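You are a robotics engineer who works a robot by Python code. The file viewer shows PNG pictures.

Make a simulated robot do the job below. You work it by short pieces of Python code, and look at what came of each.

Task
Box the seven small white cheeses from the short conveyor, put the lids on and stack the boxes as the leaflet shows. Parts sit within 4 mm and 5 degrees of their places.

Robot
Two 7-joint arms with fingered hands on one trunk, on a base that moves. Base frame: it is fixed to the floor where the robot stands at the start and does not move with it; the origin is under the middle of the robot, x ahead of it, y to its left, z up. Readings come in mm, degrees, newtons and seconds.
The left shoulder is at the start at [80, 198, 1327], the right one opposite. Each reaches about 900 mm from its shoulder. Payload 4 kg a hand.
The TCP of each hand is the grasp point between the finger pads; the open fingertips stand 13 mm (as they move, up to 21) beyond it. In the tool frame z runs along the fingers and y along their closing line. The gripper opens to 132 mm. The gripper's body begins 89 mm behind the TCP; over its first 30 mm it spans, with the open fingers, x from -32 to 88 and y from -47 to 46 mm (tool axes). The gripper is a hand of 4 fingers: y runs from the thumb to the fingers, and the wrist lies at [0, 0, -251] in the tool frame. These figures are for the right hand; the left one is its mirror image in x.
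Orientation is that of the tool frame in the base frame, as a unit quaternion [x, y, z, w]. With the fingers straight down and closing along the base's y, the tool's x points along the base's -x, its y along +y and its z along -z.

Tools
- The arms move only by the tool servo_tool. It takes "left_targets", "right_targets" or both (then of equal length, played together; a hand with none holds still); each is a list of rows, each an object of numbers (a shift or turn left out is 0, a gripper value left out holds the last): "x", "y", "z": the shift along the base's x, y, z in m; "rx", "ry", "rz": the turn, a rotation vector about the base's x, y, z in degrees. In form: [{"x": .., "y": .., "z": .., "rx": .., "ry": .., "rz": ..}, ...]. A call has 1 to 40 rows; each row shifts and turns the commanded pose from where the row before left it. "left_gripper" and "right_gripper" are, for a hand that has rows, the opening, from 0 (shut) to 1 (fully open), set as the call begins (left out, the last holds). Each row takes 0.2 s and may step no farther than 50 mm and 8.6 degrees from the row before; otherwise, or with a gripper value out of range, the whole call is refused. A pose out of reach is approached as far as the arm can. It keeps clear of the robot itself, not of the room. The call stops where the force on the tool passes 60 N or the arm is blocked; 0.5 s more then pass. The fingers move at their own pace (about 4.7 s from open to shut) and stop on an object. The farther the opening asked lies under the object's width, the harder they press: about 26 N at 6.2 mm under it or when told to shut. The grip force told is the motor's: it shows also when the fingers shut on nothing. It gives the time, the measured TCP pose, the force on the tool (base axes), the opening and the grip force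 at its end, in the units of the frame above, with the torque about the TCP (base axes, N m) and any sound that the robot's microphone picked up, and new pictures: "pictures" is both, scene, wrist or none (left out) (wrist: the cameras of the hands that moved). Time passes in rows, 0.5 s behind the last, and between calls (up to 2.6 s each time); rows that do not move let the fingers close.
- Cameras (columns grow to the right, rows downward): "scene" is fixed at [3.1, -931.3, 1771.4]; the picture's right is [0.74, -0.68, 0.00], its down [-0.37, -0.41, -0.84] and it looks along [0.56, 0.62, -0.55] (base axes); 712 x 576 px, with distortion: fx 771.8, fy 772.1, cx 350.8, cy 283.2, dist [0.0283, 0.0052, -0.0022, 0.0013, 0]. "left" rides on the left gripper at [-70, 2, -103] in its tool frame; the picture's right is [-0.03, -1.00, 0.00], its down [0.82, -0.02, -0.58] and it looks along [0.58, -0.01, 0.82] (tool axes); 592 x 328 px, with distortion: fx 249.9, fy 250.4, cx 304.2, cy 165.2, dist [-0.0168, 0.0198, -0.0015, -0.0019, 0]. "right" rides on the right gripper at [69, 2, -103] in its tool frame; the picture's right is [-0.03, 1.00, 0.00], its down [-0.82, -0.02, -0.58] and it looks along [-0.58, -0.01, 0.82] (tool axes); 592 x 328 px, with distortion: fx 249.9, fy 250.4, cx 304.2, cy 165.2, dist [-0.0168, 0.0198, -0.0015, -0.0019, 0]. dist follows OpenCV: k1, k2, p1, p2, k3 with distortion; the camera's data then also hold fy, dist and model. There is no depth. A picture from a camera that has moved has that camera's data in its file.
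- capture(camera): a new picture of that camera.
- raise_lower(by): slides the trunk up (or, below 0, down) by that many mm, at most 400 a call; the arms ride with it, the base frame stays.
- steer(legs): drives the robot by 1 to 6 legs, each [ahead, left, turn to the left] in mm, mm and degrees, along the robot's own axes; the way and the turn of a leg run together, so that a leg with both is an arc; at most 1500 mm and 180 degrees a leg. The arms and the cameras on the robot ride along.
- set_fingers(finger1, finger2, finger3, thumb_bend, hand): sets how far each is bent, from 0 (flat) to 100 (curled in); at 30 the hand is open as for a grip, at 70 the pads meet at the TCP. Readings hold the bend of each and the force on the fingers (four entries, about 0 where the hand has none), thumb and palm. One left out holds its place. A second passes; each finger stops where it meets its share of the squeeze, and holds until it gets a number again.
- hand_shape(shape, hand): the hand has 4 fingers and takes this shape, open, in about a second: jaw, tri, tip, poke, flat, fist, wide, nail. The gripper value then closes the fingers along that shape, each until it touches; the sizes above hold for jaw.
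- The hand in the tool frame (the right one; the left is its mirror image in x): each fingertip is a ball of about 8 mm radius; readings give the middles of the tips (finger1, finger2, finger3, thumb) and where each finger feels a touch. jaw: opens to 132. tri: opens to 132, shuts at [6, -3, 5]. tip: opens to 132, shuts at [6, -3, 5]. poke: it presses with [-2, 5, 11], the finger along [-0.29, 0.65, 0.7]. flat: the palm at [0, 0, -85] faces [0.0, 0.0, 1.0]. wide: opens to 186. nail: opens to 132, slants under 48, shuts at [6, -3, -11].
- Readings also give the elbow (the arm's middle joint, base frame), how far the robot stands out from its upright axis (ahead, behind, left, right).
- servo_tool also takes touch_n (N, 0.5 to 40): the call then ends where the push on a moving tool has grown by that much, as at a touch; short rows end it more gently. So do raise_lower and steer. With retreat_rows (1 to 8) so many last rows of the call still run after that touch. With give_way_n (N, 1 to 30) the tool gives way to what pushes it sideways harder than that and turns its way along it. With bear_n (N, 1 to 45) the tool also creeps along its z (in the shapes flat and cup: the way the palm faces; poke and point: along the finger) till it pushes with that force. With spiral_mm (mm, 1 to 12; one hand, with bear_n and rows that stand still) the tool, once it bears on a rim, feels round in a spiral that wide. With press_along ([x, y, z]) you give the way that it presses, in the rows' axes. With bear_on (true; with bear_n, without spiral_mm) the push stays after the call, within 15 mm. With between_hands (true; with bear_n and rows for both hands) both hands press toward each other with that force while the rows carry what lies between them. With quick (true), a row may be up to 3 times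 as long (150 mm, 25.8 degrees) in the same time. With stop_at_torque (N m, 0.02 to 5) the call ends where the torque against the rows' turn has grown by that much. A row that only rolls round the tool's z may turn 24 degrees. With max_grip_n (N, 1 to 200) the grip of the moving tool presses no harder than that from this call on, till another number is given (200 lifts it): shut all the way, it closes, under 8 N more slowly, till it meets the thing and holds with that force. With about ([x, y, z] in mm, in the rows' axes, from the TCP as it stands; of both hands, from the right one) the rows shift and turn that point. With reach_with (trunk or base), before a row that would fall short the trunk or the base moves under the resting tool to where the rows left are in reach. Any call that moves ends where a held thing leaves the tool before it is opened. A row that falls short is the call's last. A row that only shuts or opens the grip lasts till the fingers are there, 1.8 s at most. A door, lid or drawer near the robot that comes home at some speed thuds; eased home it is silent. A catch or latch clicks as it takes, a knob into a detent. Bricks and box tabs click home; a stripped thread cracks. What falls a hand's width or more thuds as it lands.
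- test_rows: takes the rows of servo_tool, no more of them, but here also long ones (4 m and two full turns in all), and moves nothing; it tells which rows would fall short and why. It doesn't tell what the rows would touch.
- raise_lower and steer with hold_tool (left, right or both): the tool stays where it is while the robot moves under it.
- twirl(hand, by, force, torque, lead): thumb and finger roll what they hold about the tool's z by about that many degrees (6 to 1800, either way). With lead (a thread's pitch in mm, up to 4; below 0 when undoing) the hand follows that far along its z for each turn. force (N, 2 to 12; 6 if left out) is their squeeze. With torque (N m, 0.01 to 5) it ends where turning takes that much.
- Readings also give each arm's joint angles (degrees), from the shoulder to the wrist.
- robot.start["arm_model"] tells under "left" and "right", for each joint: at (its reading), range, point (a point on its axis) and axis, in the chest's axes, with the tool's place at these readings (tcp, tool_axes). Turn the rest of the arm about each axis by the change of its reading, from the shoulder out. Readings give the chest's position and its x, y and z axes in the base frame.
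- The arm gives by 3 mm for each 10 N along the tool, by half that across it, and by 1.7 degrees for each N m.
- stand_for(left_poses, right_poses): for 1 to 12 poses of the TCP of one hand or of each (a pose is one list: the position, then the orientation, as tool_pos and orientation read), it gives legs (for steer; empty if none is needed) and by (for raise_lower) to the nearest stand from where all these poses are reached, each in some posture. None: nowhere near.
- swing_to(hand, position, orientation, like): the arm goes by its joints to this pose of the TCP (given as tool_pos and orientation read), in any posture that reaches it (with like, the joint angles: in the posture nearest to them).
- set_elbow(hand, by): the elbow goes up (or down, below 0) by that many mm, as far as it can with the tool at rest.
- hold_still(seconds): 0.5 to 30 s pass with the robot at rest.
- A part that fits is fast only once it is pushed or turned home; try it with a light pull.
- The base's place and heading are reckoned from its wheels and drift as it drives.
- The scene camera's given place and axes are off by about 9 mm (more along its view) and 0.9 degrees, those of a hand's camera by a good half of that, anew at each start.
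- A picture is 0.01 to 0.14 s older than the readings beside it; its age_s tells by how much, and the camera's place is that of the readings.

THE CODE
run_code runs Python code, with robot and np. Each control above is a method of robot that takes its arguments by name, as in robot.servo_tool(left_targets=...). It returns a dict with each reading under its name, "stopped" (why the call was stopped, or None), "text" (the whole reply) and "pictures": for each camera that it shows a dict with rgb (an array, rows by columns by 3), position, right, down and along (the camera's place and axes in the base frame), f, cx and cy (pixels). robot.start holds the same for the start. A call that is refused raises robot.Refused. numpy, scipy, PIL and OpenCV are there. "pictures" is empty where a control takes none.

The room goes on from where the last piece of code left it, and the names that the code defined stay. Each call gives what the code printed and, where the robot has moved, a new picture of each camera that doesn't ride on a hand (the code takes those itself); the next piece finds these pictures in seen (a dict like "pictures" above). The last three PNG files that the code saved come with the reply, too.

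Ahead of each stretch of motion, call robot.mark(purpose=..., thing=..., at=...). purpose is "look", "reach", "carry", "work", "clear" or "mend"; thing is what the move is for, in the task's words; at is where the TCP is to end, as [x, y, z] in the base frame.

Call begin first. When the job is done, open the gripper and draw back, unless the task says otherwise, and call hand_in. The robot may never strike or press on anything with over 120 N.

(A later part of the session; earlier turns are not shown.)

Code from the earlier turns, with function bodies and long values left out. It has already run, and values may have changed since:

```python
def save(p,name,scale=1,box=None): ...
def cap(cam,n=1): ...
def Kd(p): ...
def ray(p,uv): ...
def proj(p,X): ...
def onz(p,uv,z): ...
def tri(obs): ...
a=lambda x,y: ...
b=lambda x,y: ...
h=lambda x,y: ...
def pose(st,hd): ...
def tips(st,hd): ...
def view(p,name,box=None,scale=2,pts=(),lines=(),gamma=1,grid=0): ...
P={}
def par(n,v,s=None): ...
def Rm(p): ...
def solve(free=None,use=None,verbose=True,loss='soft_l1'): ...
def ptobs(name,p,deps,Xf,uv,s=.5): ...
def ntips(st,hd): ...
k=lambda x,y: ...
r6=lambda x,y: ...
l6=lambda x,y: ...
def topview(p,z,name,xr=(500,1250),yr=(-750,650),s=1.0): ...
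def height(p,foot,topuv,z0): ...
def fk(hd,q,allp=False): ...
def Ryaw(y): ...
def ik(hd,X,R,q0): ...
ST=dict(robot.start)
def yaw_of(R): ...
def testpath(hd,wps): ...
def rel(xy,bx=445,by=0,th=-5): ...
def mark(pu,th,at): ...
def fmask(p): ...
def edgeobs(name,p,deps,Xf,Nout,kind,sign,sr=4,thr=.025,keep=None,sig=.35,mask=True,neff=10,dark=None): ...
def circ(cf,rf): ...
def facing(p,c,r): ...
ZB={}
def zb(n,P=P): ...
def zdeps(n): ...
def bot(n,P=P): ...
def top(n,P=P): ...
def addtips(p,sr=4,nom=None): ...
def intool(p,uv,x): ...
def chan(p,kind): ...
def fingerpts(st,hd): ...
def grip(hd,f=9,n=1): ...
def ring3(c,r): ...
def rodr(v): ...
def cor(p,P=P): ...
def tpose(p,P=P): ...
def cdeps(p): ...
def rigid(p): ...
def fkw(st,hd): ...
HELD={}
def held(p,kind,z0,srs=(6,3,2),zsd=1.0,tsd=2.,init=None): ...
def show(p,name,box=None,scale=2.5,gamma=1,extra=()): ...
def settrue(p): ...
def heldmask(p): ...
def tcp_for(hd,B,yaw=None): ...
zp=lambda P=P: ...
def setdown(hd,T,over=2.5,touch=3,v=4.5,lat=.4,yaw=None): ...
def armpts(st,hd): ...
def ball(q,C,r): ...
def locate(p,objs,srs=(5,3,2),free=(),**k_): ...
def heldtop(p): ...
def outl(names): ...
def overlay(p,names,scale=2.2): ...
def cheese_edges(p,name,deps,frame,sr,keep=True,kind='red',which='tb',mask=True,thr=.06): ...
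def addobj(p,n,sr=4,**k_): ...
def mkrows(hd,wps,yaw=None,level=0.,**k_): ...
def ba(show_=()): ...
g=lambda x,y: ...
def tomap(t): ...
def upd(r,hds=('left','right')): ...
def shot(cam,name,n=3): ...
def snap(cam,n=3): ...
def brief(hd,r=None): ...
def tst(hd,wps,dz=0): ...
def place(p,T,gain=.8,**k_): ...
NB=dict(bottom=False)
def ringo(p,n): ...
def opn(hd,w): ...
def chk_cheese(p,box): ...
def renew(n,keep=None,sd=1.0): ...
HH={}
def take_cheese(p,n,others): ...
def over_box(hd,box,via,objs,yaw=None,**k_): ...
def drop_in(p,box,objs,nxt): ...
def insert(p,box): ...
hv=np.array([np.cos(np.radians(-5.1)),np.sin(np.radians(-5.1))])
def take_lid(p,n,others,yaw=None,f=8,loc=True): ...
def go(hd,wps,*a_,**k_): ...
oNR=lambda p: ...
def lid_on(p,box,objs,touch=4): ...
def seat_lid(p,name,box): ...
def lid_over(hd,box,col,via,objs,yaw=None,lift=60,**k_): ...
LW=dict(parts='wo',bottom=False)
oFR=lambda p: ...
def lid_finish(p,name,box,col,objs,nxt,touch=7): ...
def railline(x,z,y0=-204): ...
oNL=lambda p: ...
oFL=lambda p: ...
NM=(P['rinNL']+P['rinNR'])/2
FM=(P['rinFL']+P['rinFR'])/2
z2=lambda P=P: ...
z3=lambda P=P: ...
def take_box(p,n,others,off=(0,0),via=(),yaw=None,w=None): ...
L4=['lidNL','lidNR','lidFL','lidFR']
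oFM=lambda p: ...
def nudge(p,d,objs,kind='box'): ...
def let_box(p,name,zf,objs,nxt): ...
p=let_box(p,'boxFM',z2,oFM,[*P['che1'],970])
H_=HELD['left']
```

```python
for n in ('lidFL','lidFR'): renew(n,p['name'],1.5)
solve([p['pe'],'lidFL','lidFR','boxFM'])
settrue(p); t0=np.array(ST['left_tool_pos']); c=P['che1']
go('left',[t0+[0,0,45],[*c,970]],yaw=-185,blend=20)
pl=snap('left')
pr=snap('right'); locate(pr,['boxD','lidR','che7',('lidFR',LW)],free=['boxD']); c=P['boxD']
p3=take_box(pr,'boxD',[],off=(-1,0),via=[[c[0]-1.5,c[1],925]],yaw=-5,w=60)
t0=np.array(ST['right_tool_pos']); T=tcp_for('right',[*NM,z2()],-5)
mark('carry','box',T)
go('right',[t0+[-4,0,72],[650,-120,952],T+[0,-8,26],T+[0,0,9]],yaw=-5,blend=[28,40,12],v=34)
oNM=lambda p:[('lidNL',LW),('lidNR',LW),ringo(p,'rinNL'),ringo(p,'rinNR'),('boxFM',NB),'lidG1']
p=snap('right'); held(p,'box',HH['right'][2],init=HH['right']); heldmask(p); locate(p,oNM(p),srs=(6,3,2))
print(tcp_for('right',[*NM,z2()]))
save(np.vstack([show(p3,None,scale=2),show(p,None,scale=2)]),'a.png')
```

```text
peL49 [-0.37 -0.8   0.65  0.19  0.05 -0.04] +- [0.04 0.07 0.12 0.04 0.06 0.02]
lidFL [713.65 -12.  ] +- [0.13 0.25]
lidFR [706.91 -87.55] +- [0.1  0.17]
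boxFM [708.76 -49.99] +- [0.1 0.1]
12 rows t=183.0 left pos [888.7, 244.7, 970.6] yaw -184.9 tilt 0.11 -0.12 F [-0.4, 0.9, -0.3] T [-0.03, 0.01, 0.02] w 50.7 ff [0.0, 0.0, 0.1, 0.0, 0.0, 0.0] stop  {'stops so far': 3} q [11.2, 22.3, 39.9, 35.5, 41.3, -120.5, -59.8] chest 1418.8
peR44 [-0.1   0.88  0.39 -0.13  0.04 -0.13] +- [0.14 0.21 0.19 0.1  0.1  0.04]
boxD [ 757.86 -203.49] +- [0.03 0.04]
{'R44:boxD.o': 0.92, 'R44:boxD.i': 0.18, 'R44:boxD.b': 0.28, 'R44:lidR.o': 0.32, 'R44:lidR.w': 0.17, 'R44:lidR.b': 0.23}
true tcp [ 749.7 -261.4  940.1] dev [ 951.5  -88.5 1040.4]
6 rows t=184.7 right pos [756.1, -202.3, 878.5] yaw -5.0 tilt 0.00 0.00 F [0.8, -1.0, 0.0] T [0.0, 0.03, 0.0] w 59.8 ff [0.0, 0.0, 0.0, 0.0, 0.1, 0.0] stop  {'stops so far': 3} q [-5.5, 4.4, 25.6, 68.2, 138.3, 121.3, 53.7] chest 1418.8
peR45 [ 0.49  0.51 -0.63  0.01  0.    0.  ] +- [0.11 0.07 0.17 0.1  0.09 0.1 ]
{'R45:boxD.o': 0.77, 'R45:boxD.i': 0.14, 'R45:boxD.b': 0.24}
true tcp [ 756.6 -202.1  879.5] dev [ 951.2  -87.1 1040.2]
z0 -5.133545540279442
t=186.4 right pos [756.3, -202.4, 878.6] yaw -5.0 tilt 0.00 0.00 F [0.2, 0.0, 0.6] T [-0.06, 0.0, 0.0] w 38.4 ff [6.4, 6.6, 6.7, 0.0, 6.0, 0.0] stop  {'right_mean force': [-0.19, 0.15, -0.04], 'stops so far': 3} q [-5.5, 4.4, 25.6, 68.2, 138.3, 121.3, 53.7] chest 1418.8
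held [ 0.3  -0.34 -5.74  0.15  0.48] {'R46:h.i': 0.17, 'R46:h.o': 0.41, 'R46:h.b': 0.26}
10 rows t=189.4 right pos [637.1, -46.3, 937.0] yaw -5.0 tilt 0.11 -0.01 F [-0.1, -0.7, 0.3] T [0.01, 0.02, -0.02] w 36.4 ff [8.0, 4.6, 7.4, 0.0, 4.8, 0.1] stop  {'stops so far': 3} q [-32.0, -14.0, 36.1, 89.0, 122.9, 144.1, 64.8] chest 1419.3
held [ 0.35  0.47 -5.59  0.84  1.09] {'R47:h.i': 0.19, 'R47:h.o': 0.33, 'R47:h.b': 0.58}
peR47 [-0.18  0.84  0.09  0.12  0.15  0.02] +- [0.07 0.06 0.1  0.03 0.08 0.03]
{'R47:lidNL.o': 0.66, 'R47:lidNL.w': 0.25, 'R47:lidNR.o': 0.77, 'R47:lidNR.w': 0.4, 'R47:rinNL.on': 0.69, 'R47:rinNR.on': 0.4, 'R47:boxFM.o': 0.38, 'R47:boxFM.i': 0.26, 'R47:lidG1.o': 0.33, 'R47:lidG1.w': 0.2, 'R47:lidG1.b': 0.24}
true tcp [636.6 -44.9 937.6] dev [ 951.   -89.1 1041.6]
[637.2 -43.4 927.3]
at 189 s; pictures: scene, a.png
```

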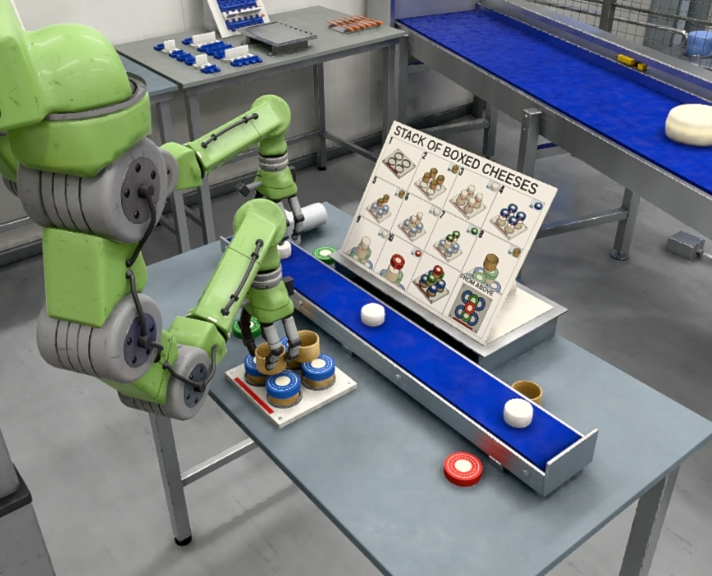

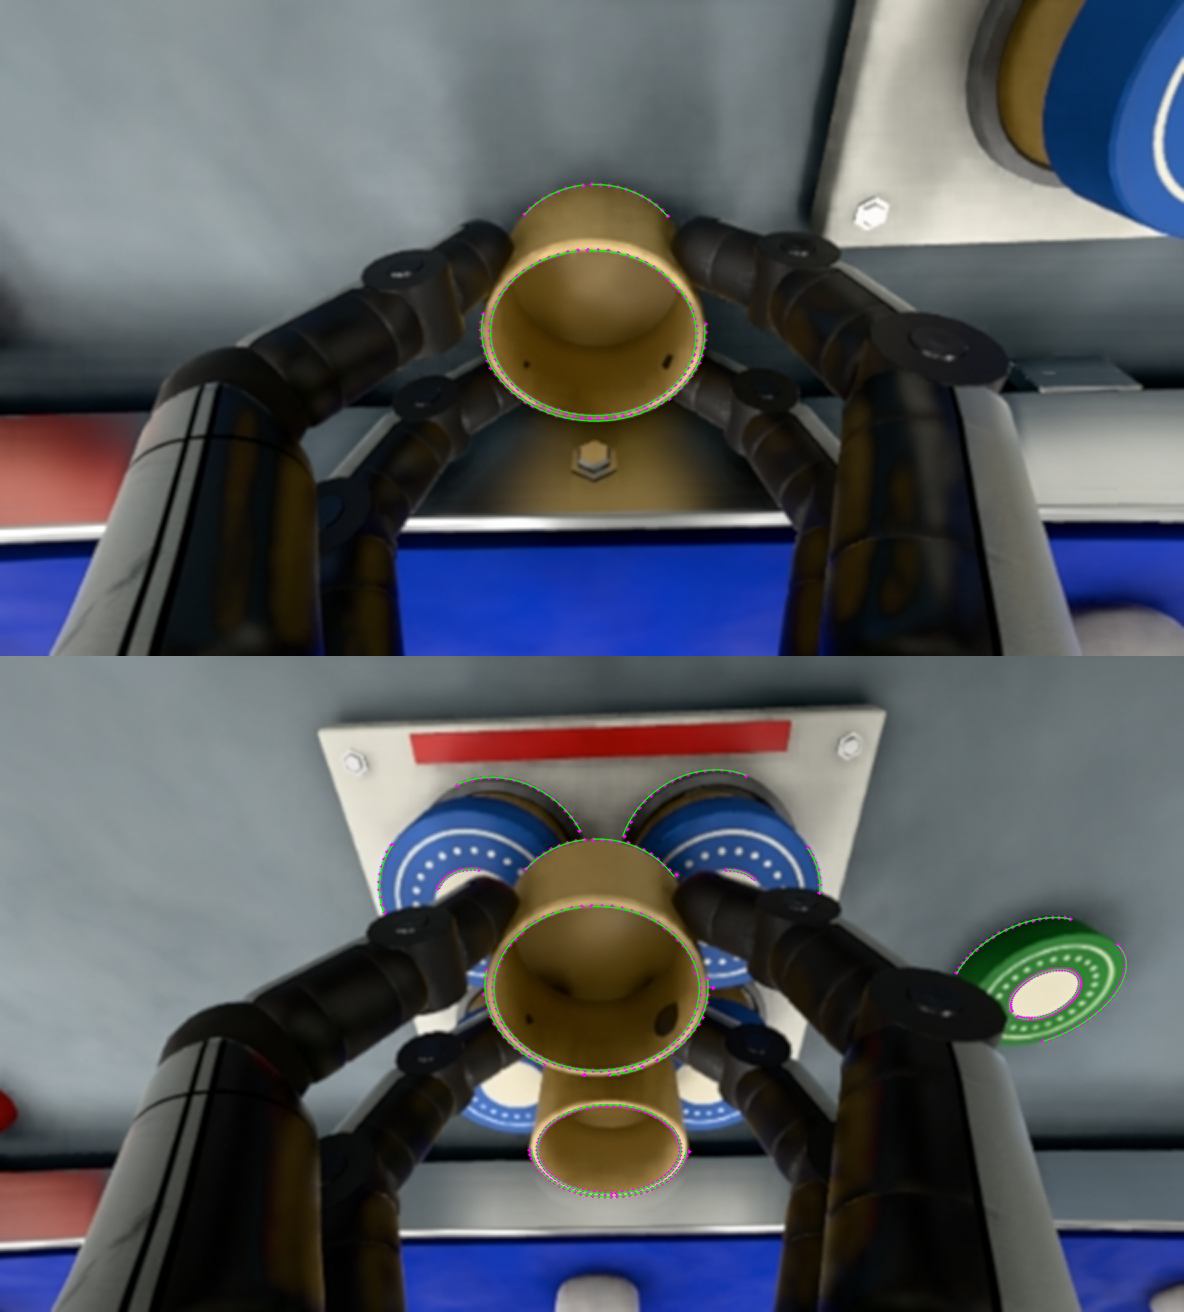

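```python
place(p,np.array([636.2,-43.8,927.3]),gain=.8)
p=snap('right'); held(p,'box',HH['right'][2],init=HH['right']); heldmask(p); locate(p,oNM(p)); print(heldtop(p),NM,z2()+P['hb'])
show(p,'a.png',scale=2)
```

```text
cmd shift [ -0.3   0.9 -10.3]
4 rows t=190.8 right pos [634.8, -42.7, 927.6] yaw -5.0 tilt 0.11 -0.01 F [-0.2, 0.1, 0.9] T [0.02, -0.01, -0.01] w 37.1 ff [8.6, 8.9, 8.3, 0.0, 8.1, 0.1] stop stopped in row 4 (right hand): the force on the tool changed by as much as was asked; the commanded pose now l {'stops so far': 3} q [-32.2, -13.2, 33.8, 89.2, 124.9, 141.4, 67.1] chest 1419.3
held [ 0.6  -0.31 -5.53 -0.19  0.57] {'R48:h.i': 0.17, 'R48:h.o': 0.34, 'R48:h.b': 0.51}
peR48 [ 0.45 -0.93 -0.31  0.12  0.01 -0.02] +- [0.08 0.06 0.1  0.03 0.08 0.03]
{'R48:lidNL.o': 0.82, 'R48:lidNR.o': 0.64, 'R48:rinNL.on': 0.34, 'R48:rinNR.on': 0.27, 'R48:boxFM.o': 0.27, 'R48:boxFM.i': 0.2, 'R48:lidG1.o': 0.38, 'R48:lidG1.w': 0.23, 'R48:lidG1.b': 0.36}
true tcp [635.8 -44.  927.7] dev [ 950.5  -89.1 1044.5]
[635.2 -44.3 933.2] [636.2 -43.3] [932.9]
at 191 s; pictures: scene, a.png
```

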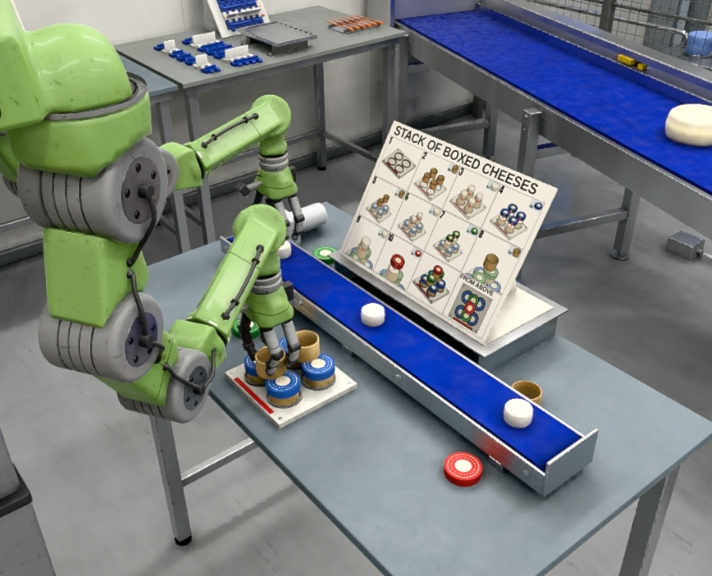

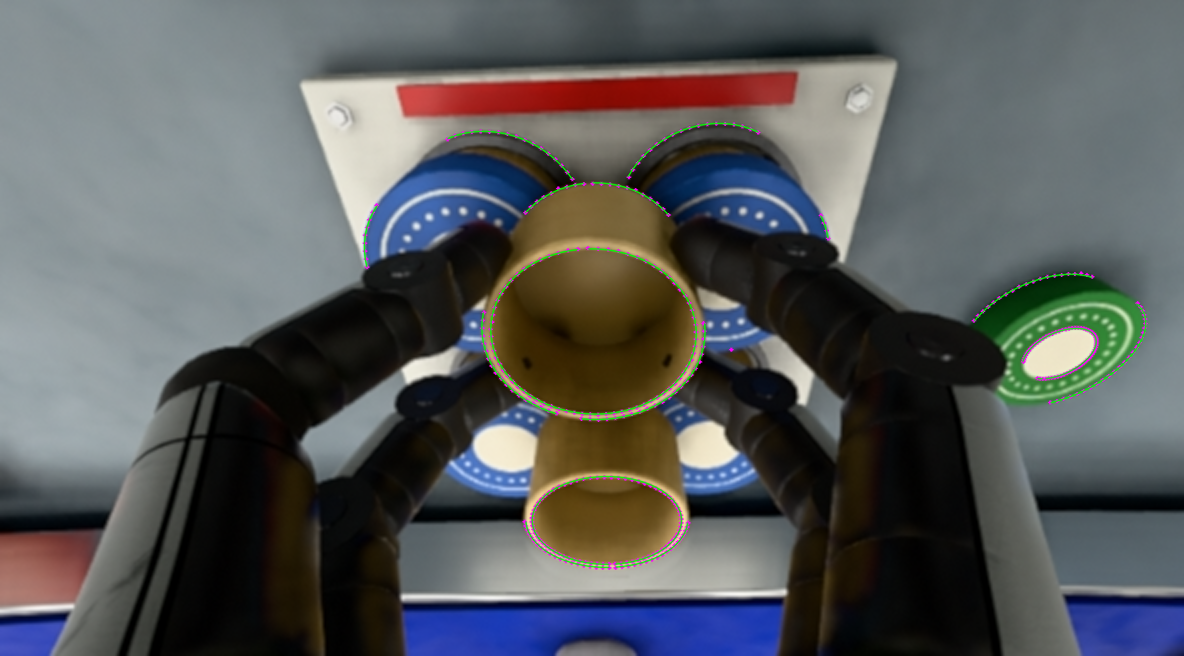

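```python
p=nudge(p,[.7,.8,0.],oNM)
assert np.linalg.norm(heldtop(p)[:2]-NM)<1.4
c=P['che4']
p=let_box(p,'boxNM',z2,oNM,[*c,970]); A1=show(p,None,scale=2)
settrue(p); t0=np.array(ST['right_tool_pos']); mark('reach','cheese',[*c,936])
go('right',[t0+[0,0,45],[*c,970]],yaw=-5,blend=18)
p=snap('right'); p3=take_cheese(p,'che4',[])
def over_box(hd,box,via,objs,yaw=None,**k_):
    t0=np.array(ST[hd+'_tool_pos']); T=tcp_for(hd,top(box),yaw)
    mark('carry','cheese',[*T[:2],top(box)[2]+15])
    d=t0[:2]-T[:2]; d/=np.linalg.norm(d)
    go(hd,[np.r_[t0[:2],max(t0[2]+42,T[2]+24)],*via,T+np.r_[d*12,30],T+[0,0,9]],yaw=yaw,blend=25,v=36,**k_)
    p=snap(hd); held(p,'che',HH[hd][2],srs=(3,2),tsd=.7,zsd=.5,init=HH[hd]); heldmask(p); locate(p,objs(p))
    print('target',tcp_for(hd,top(box))); return p
oNM2=lambda p:[('boxNM',NB)]+oNM(p)
p=over_box('right','boxNM',[],oNM2,yaw=-5)
save(np.vstack([A1,show(p3,None,scale=2),show(p,None,scale=2)]),'a.png')
```

```text
1 rows t=191.3 right pos [637.4, -44.3, 927.7] yaw -5.0 tilt 0.11 -0.12 F [-1.2, 0.4, 1.7] T [-0.02, -0.02, -0.01] w 37.1 ff [8.7, 8.8, 8.2, 0.0, 8.1, 0.1] stop  {'stops so far': 3} q [-32.2, -13.0, 33.7, 89.0, 125.0, 141.3, 67.1] chest 1419.3
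held [ 0.59 -0.31 -5.51 -0.14  0.56] {'R49:h.i': 0.18, 'R49:h.o': 0.31, 'R49:h.b': 0.56}
peR49 [-0.51  0.35 -0.21  0.15  0.06 -0.01] +- [0.09 0.07 0.11 0.03 0.09 0.03]
{'R49:lidNL.o': 0.58, 'R49:lidNR.o': 0.96, 'R49:rinNL.on': 0.27, 'R49:rinNR.on': 0.24, 'R49:boxFM.o': 0.41, 'R49:boxFM.i': 0.32, 'R49:lidG1.o': 0.37, 'R49:lidG1.w': 0.23, 'R49:lidG1.b': 0.28}
true tcp [636.3 -43.6 927.8] dev [ 950.3  -89.4 1044.6]
top [635.7 -43.8 933.3]
t=192.5 right pos [637.3, -44.3, 927.2] yaw -5.0 tilt 0.00 0.00 F [-0.3, -0.1, -0.2] T [-0.01, 0.04, 0.03] w 50.7 ff [0.0, 0.1, 0.1, 0.1, 0.0, 0.0] stop  {'right_mean force': [-0.27, 0.12, 0.86], 'stops so far': 3} q [-32.2, -13.0, 33.6, 89.0, 125.0, 141.2, 67.2] chest 1419.3
peR50 [-0.38  0.44 -0.36  0.09  0.02 -0.03] +- [0.07 0.06 0.09 0.03 0.07 0.03]
boxNM [635.83 -43.8 ] +- [0.11 0.09]
{'R50:boxNM.o': 0.36, 'R50:boxNM.i': 0.2, 'R50:lidNL.o': 0.76, 'R50:lidNL.w': 1.1, 'R50:lidNR.o': 1.48, 'R50:lidNR.w': 1.27, 'R50:rinNL.on': 0.33, 'R50:rinNR.on': 0.31, 'R50:boxFM.o': 0.32, 'R50:boxFM.i': 0.21, 'R50:lidG1.o': 0.46, 'R50:lidG1.w': 0.29, 'R50:lidG1.b': 0.27}
true tcp [636.4 -43.5 927.2] dev [ 950.3  -89.3 1044. ]
9 rows t=194.7 right pos [859.6, -73.6, 970.0] yaw -5.2 tilt -0.12 -0.11 F [0.1, -0.4, 0.3] T [0.03, 0.04, 0.01] w 51.1 ff [0.0, 0.0, 0.0, 0.0, 0.0, 0.0] stop  {'stops so far': 3} q [-18.8, 34.2, 16.4, 50.4, 135.5, 125.9, 64.2] chest 1419.8
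peR51 [-0.47  0.72  0.2   0.01  0.01 -0.  ] +- [0.17 0.12 0.29 0.1  0.1  0.1 ]
che4 [858.56 -73.62] +- [0.06 0.04]
{'R51:che4.t': 0.14, 'R51:che4.b': 0.2}
true tcp [859.2 -73.5 971. ] dev [ 951.   -89.2 1045. ]
3 rows t=195.9 right pos [858.7, -73.0, 934.3] yaw -5.2 tilt -0.01 -0.11 F [0.0, -0.2, 0.2] T [0.0, -0.01, -0.02] w 51.1 ff [0.1, 0.1, 0.0, 0.1, 0.1, 0.1] stop  {'stops so far': 3} q [-18.9, 35.5, 11.4, 48.7, 140.5, 117.3, 69.4] chest 1419.8
peR52 [-0.23 -0.33  0.53 -0.    0.    0.  ] +- [0.12 0.07 0.19 0.1  0.1  0.1 ]
{'R52:che4.t': 0.17, 'R52:che4.b': 0.21}
true tcp [858.  -73.3 934.8] dev [ 950.4  -88.9 1044. ]
t=197.8 right pos [858.9, -73.0, 934.4] yaw -5.2 tilt -0.01 -0.11 F [-0.1, 0.1, -0.7] T [0.0, -0.01, 0.0] w 26.5 ff [2.4, 2.9, 3.0, 0.0, 2.3, 0.0] stop  {'right_mean force': [0.23, 0.09, 0.1], 'stops so far': 3} q [-18.9, 35.5, 11.4, 48.7, 140.5, 117.3, 69.4] chest 1419.8
held [-0.08 -0.3  -3.64 -0.11 -0.17] {'R53:h.t': 0.19, 'R53:h.b': 0.26}
10 rows t=200.2 right pos [635.6, -43.7, 963.3] yaw -5.0 tilt 0.11 -0.01 F [0.2, 0.0, -0.3] T [-0.05, 0.01, -0.05] w 26.7 ff [3.6, 4.2, 4.3, 0.0, 4.0, 0.0] stop  {'stops so far': 3} q [-32.2, -14.9, 40.1, 89.6, 115.5, 152.9, 57.8] chest 1418.4
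held [-0.16 -0.41 -3.55  0.04 -0.06] {'R54:h.t': 0.58, 'R54:h.b': 0.17}
peR54 [-0.34 -1.11 -0.41  0.05  0.01 -0.06] +- [0.07 0.07 0.11 0.04 0.05 0.03]
{'R54:boxNM.i': 0.42, 'R54:lidNL.o': 0.61, 'R54:lidNL.w': 0.22, 'R54:lidNR.o': 0.75, 'R54:lidNR.w': 0.36, 'R54:rinNL.on': 0.38, 'R54:rinNR.on': 0.39, 'R54:boxFM.o': 0.61, 'R54:boxFM.i': 0.3, 'R54:lidG1.o': 0.33, 'R54:lidG1.w': 0.17, 'R54:lidG1.b': 0.28}
true tcp [635.4 -44.5 963.5] dev [ 950.1  -89.9 1042.3]
target [635.7 -43.4 956.3]
at 200 s; pictures: scene, a.png
```

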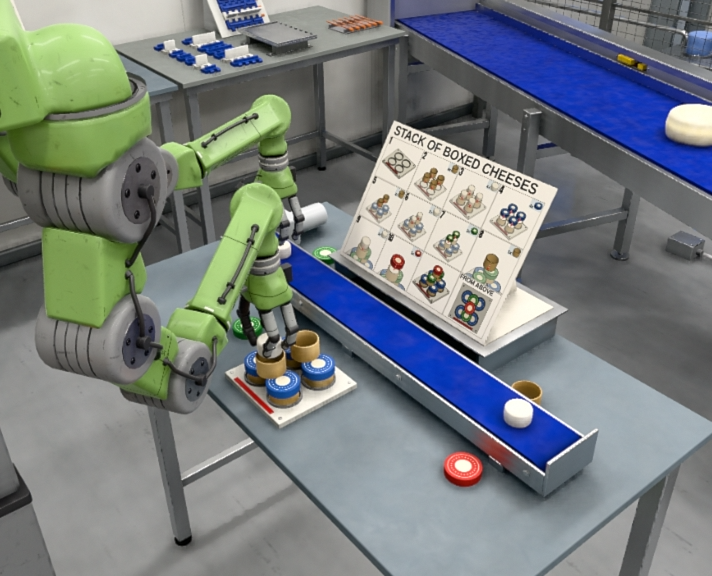

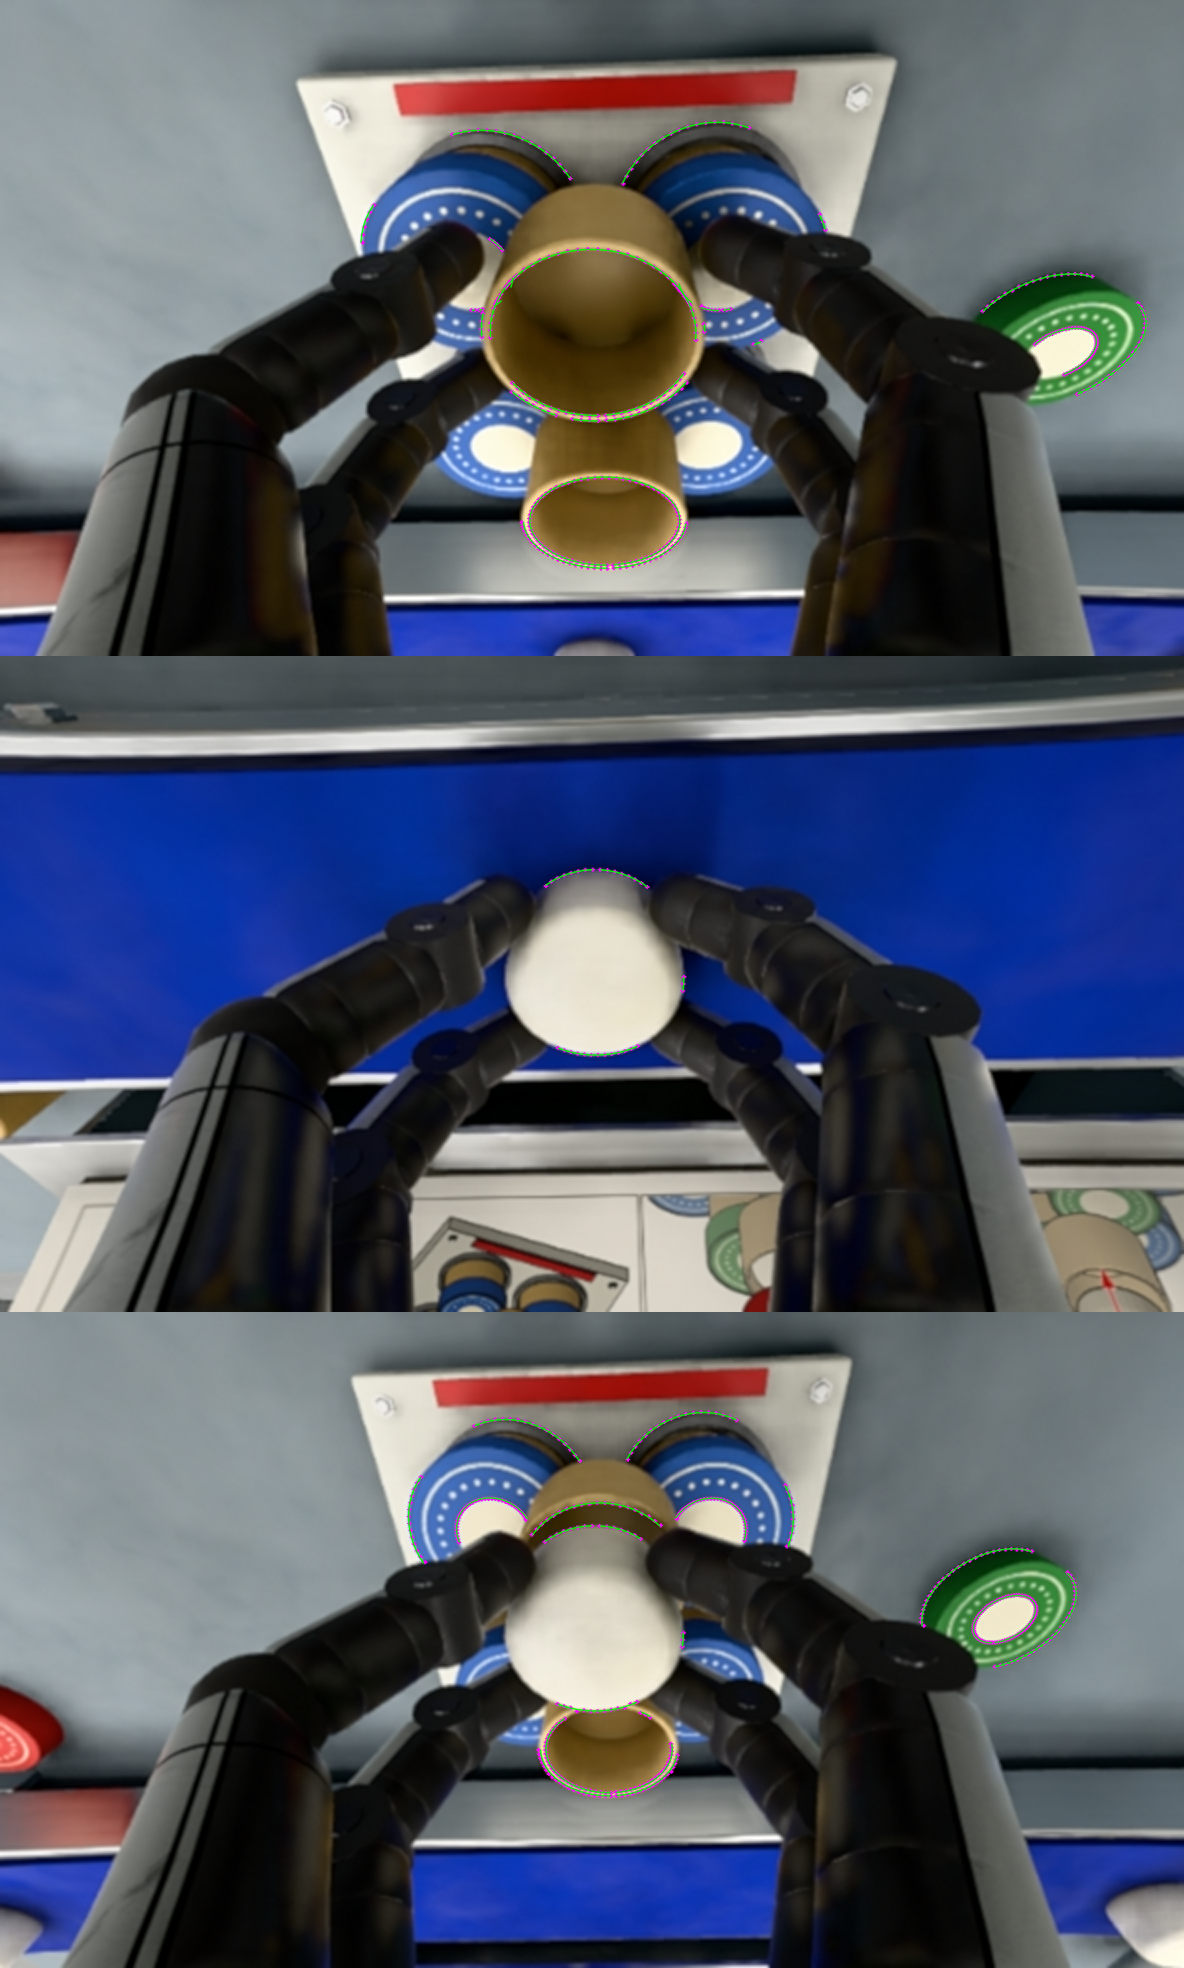

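```python
E=np.array([*(P['boxE']-100*hv),975])
p=drop_in(p,'boxNM',oNM2,E); A1=show(p,None,scale=2); save(A1,'a.png')
assert -6<P['inboxNM'][2]-top('boxNM')[2]<-1 and np.linalg.norm(P['boxNM']-NM)<2
settrue(p); t0=np.array(ST['right_tool_pos'])
go('right',[t0+[3,-5,28],E],yaw=-5,w=60,blend=14)
p=snap('left'); p3=take_cheese(p,'che1',[])
oFM2=lambda p:[('boxFM',NB),('boxNM',dict(parts='o',bottom=False)),('lidFL',LW),('lidFR',LW),ringo(p,'rinFL'),ringo(p,'rinFR'),'lidG1']
p=over_box('left','boxFM',[],oFM2,yaw=-185)
save(np.vstack([A1,show(p3,None,scale=2),show(p,None,scale=2)]),'a.png')
```

```text
cmd shift [  0.2   1.  -15.4]
4 rows t=201.5 right pos [635.6, -44.0, 949.6] yaw -5.0 tilt 0.11 -0.01 F [0.5, -0.1, -0.6] T [0.04, 0.04, 0.01] w 26.7 ff [3.6, 4.3, 4.2, 0.0, 3.8, 0.0] stop  {'stops so far': 3} q [-32.2, -13.2, 35.9, 90.6, 118.9, 149.0, 61.1] chest 1418.4
peR55 [ 0.13  0.22  0.    0.07  0.01 -0.01] +- [0.08 0.07 0.1  0.04 0.07 0.03]
{'R55:lidNL.o': 0.6, 'R55:lidNL.w': 0.22, 'R55:lidNR.o': 0.78, 'R55:lidNR.w': 0.32, 'R55:rinNL.on': 0.39, 'R55:rinNR.on': 0.37, 'R55:boxFM.o': 0.54, 'R55:boxFM.i': 0.3, 'R55:lidG1.o': 0.34, 'R55:lidG1.w': 0.17, 'R55:lidG1.b': 0.2}
true tcp [635.5 -43.8 949.7] dev [ 950.   -90.2 1043.9]
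cheese vs box [-0.2 -0.4 20.3]
t=202.9 right pos [635.8, -44.2, 949.4] yaw -5.0 tilt 0.11 -0.01 F [-0.3, 1.1, 0.2] T [-0.03, -0.02, -0.01] w 49.5 ff [0.0, 0.0, 0.1, 0.1, 0.1, 0.0] stop  {'right_mean force': [0.09, -0.04, -0.38], 'stops so far': 3} q [-32.1, -13.2, 35.8, 90.6, 119.0, 148.9, 61.1] chest 1418.4
peR56 [ 0.39  0.1  -0.3   0.1   0.05 -0.02] +- [0.09 0.08 0.1  0.04 0.07 0.03]
boxNM [635.91 -44.  ] +- [0.12 0.09]
{'R56:boxNM.o': 0.5, 'R56:boxNM.i': 0.13, 'R56:lidNL.o': 0.64, 'R56:lidNL.w': 0.72, 'R56:lidNR.o': 0.94, 'R56:lidNR.w': 0.64, 'R56:rinNL.on': 0.47, 'R56:rinNR.on': 0.25, 'R56:boxFM.o': 0.54, 'R56:boxFM.i': 0.29, 'R56:lidG1.o': 0.51, 'R56:lidG1.w': 0.23, 'R56:lidG1.b': 0.2}
true tcp [635.9 -44.1 949.1] dev [ 950.4  -90.4 1043.3]
cheese in boxNM [ 2.4 -1.6 -3.9] {'R56:inboxNM.t': 0.16}
12 rows t=206.5 right pos [832.2, -367.2, 975.2] yaw -5.0 tilt 0.11 -0.01 F [-0.3, -0.9, -0.4] T [-0.01, 0.01, 0.0] w 60.1 ff [0.1, 0.0, 0.1, 0.0, 0.0, 0.0] stop  {'stops so far': 3} q [12.5, 26.0, 26.3, 50.2, 134.3, 128.0, 31.6] chest 1423.3
peL51 [-0.58  0.54  0.79  0.01  0.01 -0.  ] +- [0.17 0.14 0.29 0.1  0.1  0.1 ]
che1 [889.31 242.68] +- [0.07 0.08]
{'L51:che1.t': 0.17, 'L51:che1.b': 0.24}
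true tcp [888.9 244.7 970.5] dev [ 950.4   89.7 1094.3]
3 rows t=207.5 left pos [891.1, 242.2, 935.8] yaw -185.0 tilt -0.01 -0.11 F [0.0, -0.7, 0.2] T [-0.04, 0.01, -0.01] w 50.7 ff [0.0, 0.0, 0.0, 0.0, 0.0, 0.1] stop  {'stops so far': 3} q [10.9, 24.8, 31.6, 36.8, 37.6, -113.7, -63.3] chest 1423.3
peL52 [-1.71  0.47  0.57  0.    0.01  0.  ] +- [0.11 0.07 0.19 0.1  0.1  0.1 ]
{'L52:che1.t': 0.21, 'L52:che1.b': 0.17}
true tcp [889.7 242.5 936. ] dev [ 950.8   89.5 1094.5]
t=209.2 left pos [891.3, 242.3, 935.9] yaw -184.9 tilt 0.11 -0.12 F [-0.2, -0.2, 0.2] T [0.04, -0.03, 0.06] w 27.0 ff [2.9, 2.6, 2.5, 0.1, 3.0, 0.0] stop  {'left_mean force': [-0.03, 0.03, 0.24], 'stops so far': 3} q [10.9, 24.7, 31.6, 36.8, 37.6, -113.7, -63.3] chest 1423.3
held [-0.31 -0.07 -2.45  0.35  0.12] {'L53:h.t': 0.27, 'L53:h.b': 0.36}
13 rows t=212.8 left pos [711.4, -51.2, 966.0] yaw -184.9 tilt 0.11 -0.12 F [0.7, 0.1, -0.2] T [0.0, 0.0, 0.03] w 25.8 ff [3.5, 2.7, 2.6, 0.1, 3.3, 0.1] stop  {'stops so far': 3} q [-28.8, -12.4, 66.4, 48.0, 45.2, -127.2, -15.8] chest 1422.9
held [-0.41 -0.22 -2.31 -0.41  0.02] {'L54:h.t': 0.31, 'L54:h.b': 0.26}
peL54 [-1.13 -0.43  0.72  0.16 -0.05 -0.05] +- [0.07 0.08 0.16 0.05 0.06 0.03]
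{'L54:boxFM.i': 0.84, 'L54:boxNM.o': 0.78, 'L54:lidFL.o': 0.52, 'L54:lidFL.w': 0.74, 'L54:lidFR.o': 0.34, 'L54:lidFR.w': 0.69, 'L54:rinFL.on': 0.36, 'L54:rinFR.on': 0.49, 'L54:lidG1.o': 0.36, 'L54:lidG1.w': 0.23, 'L54:lidG1.b': 0.18}
true tcp [710.  -51.7 965.2] dev [ 951.8   88.  1093.3]
target [709.2 -50.1 957.6]
at 213 s; pictures: scene, a.png
```

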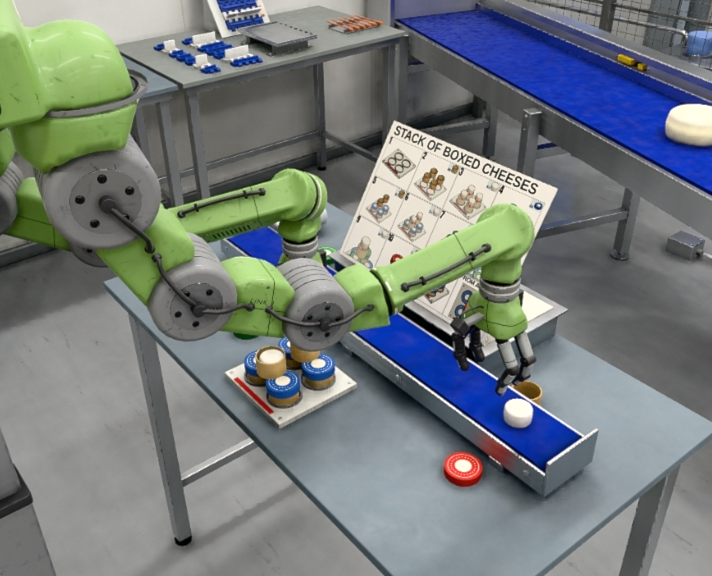

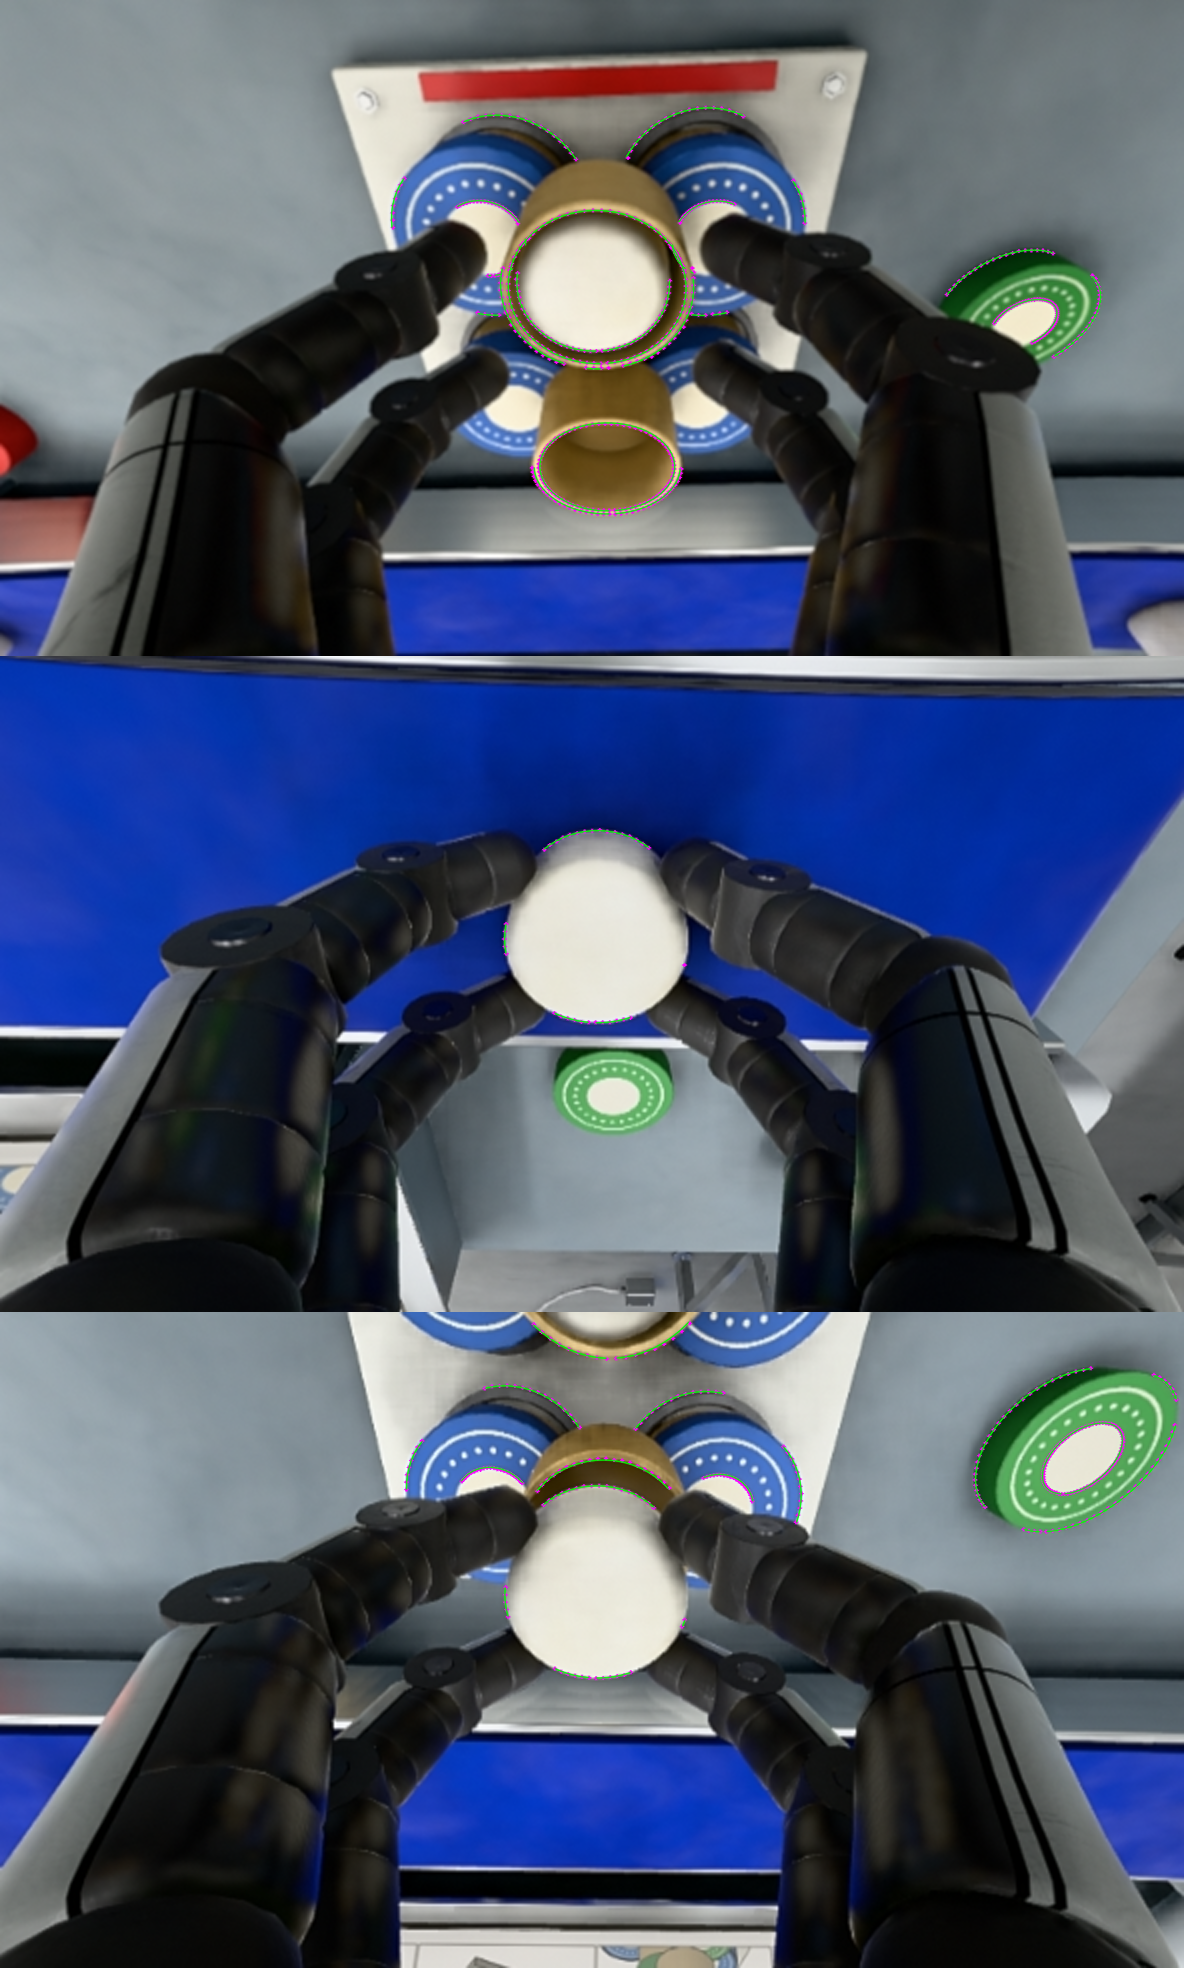

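```python
c=P['lidG1']
p=drop_in(p,'boxFM',oFM2,[*c,892]); A1=show(p,None,scale=2); save(A1,'a.png')
assert -6<P['inboxFM'][2]-top('boxFM')[2]<-1 and np.linalg.norm(P['boxFM']-FM)<2
settrue(p); t0=np.array(ST['left_tool_pos']); mark('reach','green lid',[*c,866])
go('left',[t0+[0,5,22],[c[0],c[1]-10,958],[*c,892]],yaw=-185,w=63,blend=[12,36],v=34)
p=snap('left'); p3=take_lid(p,'lidG1',[])
oNM3=lambda p:[('lidNL',LW),('lidNR',LW),ringo(p,'rinNL'),ringo(p,'rinNR'),('boxFM',NB)]
p=lid_over('left','boxNM','green',[],oNM3,yaw=-185,lift=95)
save(np.vstack([A1,show(p3,None,scale=2),show(p,None,scale=2)]),'a.png')
```

```text
cmd shift [ -0.7   1.4 -17.2]
4 rows t=214.1 left pos [709.1, -48.8, 947.5] yaw -184.9 tilt 0.11 -0.12 F [0.4, -0.4, 0.8] T [-0.01, -0.04, 0.03] w 25.8 ff [3.5, 3.4, 2.6, 0.0, 3.3, 0.0] stop  {'stops so far': 3} q [-28.6, -12.4, 63.9, 48.5, 43.3, -124.1, -17.9] chest 1422.9
peL55 [-0.77  0.12  1.26  0.26 -0.15 -0.06] +- [0.06 0.08 0.16 0.05 0.06 0.03]
{'L55:boxNM.o': 0.43, 'L55:lidFL.o': 0.78, 'L55:lidFR.o': 0.52, 'L55:rinFL.on': 0.32, 'L55:rinFR.on': 0.38, 'L55:lidG1.o': 0.33, 'L55:lidG1.w': 0.24, 'L55:lidG1.b': 0.25}
true tcp [708.7 -49.2 948. ] dev [ 951.2   89.1 1093.3]
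cheese vs box [-0.5  1.1 17.4]
t=215.5 left pos [709.2, -48.8, 947.4] yaw -184.9 tilt 0.11 -0.12 F [0.4, 0.4, -0.5] T [-0.05, 0.03, 0.04] w 49.6 ff [0.1, 0.0, 0.0, 0.0, 0.0, 0.0] stop  {'left_mean force': [-0.15, 0.06, 0.26], 'stops so far': 3} q [-28.6, -12.4, 63.9, 48.5, 43.3, -124.1, -17.9] chest 1422.9
peL56 [-0.8   0.14  1.06  0.3  -0.22 -0.04] +- [0.06 0.08 0.11 0.04 0.06 0.03]
boxFM [708.67 -50.58] +- [0.09 0.09]
{'L56:boxFM.o': 0.22, 'L56:boxFM.i': 0.21, 'L56:boxNM.o': 0.39, 'L56:lidFL.o': 0.7, 'L56:lidFL.w': 0.96, 'L56:lidFR.o': 0.34, 'L56:lidFR.w': 1.0, 'L56:rinFL.on': 0.3, 'L56:rinFR.on': 0.36, 'L56:lidG1.o': 0.33, 'L56:lidG1.w': 0.22, 'L56:lidG1.b': 0.28}
true tcp [708.7 -49.1 947.7] dev [ 951.2   89.1 1093. ]
cheese in boxFM [ 1.1 -0.4 -3.9] {'L56:inboxFM.t': 0.14}
10 rows t=218.1 left pos [713.7, 136.4, 894.3] yaw -184.9 tilt -0.00 -0.11 F [-0.6, 0.2, 0.0] T [-0.01, 0.0, 0.01] w 61.8 ff [0.1, 0.1, 0.1, 0.0, 0.0, 0.0] stop  {'stops so far': 3} q [-2.9, -24.4, 58.7, 61.8, 40.0, -118.2, -47.0] chest 1419.3
peL57 [-0.18 -0.41  0.95 -0.   -0.03  0.  ] +- [0.13 0.09 0.22 0.1  0.1  0.1 ]
lidG1 [714.12 137.02] +- [0.02 0.02]
{'L57:lidG1.o': 0.18, 'L57:lidG1.w': 0.29, 'L57:lidG1.b': 0.45}
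true tcp [714.1 136.6 893.9] dev [ 951.2   88.7 1094.9]
3 rows t=219.0 left pos [715.2, 137.8, 866.3] yaw -184.9 tilt -0.00 -0.11 F [-0.2, -0.4, 1.3] T [0.01, -0.04, 0.03] w 61.8 ff [0.6, 0.2, 1.0, 0.0, 0.0, 0.0] stop  {'stops so far': 3} q [-2.8, -22.1, 54.2, 60.2, 36.9, -112.5, -50.2] chest 1419.4
peL58 [-0.54 -1.3   0.21 -0.   -0.06  0.  ] +- [0.1  0.06 0.16 0.1  0.11 0.1 ]
{'L58:lidG1.o': 0.29, 'L58:lidG1.w': 0.41, 'L58:lidG1.b': 0.23}
true tcp [714.9 136.8 865.4] dev [ 952.    88.5 1094.5]
z0 -0.49501734084049076
t=220.5 left pos [715.3, 137.0, 864.5] yaw -184.9 tilt -0.01 -0.23 F [0.3, -1.2, 1.6] T [-0.02, 0.04, -0.02] w 42.8 ff [7.8, 8.3, 6.1, 0.1, 8.0, 0.1] stop  {'left_mean force': [0.13, -0.03, 1.99], 'stops so far': 3} q [-2.8, -22.2, 54.2, 60.3, 36.9, -112.4, -50.3] chest 1419.3
held [-0.12  1.01 -1.5   0.36 -1.37] {'L59:h.w': 0.27, 'L59:h.o': 0.23, 'L59:h.b': 0.28}
10 rows t=223.0 left pos [635.3, -41.5, 952.9] yaw -184.9 tilt 0.11 -0.00 F [-0.1, 0.5, 0.0] T [-0.02, 0.0, 0.0] w 42.6 ff [7.1, 7.5, 6.2, 0.1, 7.7, 0.0] stop  {'stops so far': 3} q [-34.3, -30.5, 73.7, 58.9, 45.3, -127.5, -10.1] chest 1418.1
held [ 0.15  0.97 -1.04 -0.01 -1.3 ] {'L60:h.w': 0.19, 'L60:h.o': 0.62, 'L60:h.b': 1.4}
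peL60 [-0.12 -0.95  0.09 -0.03 -0.05 -0.12] +- [0.11 0.12 0.12 0.09 0.08 0.06]
{'L60:lidNL.o': 0.72, 'L60:lidNR.o': 0.7, 'L60:lidNR.w': 0.56, 'L60:rinNL.on': 0.3, 'L60:rinNR.on': 0.5, 'L60:boxFM.o': 0.27, 'L60:boxFM.i': 0.15}
true tcp [635.5 -42.7 952.6] dev [ 951.    88.9 1093. ]
target [636.2 -43.  946.5]
at 223 s; pictures: scene, a.png
```

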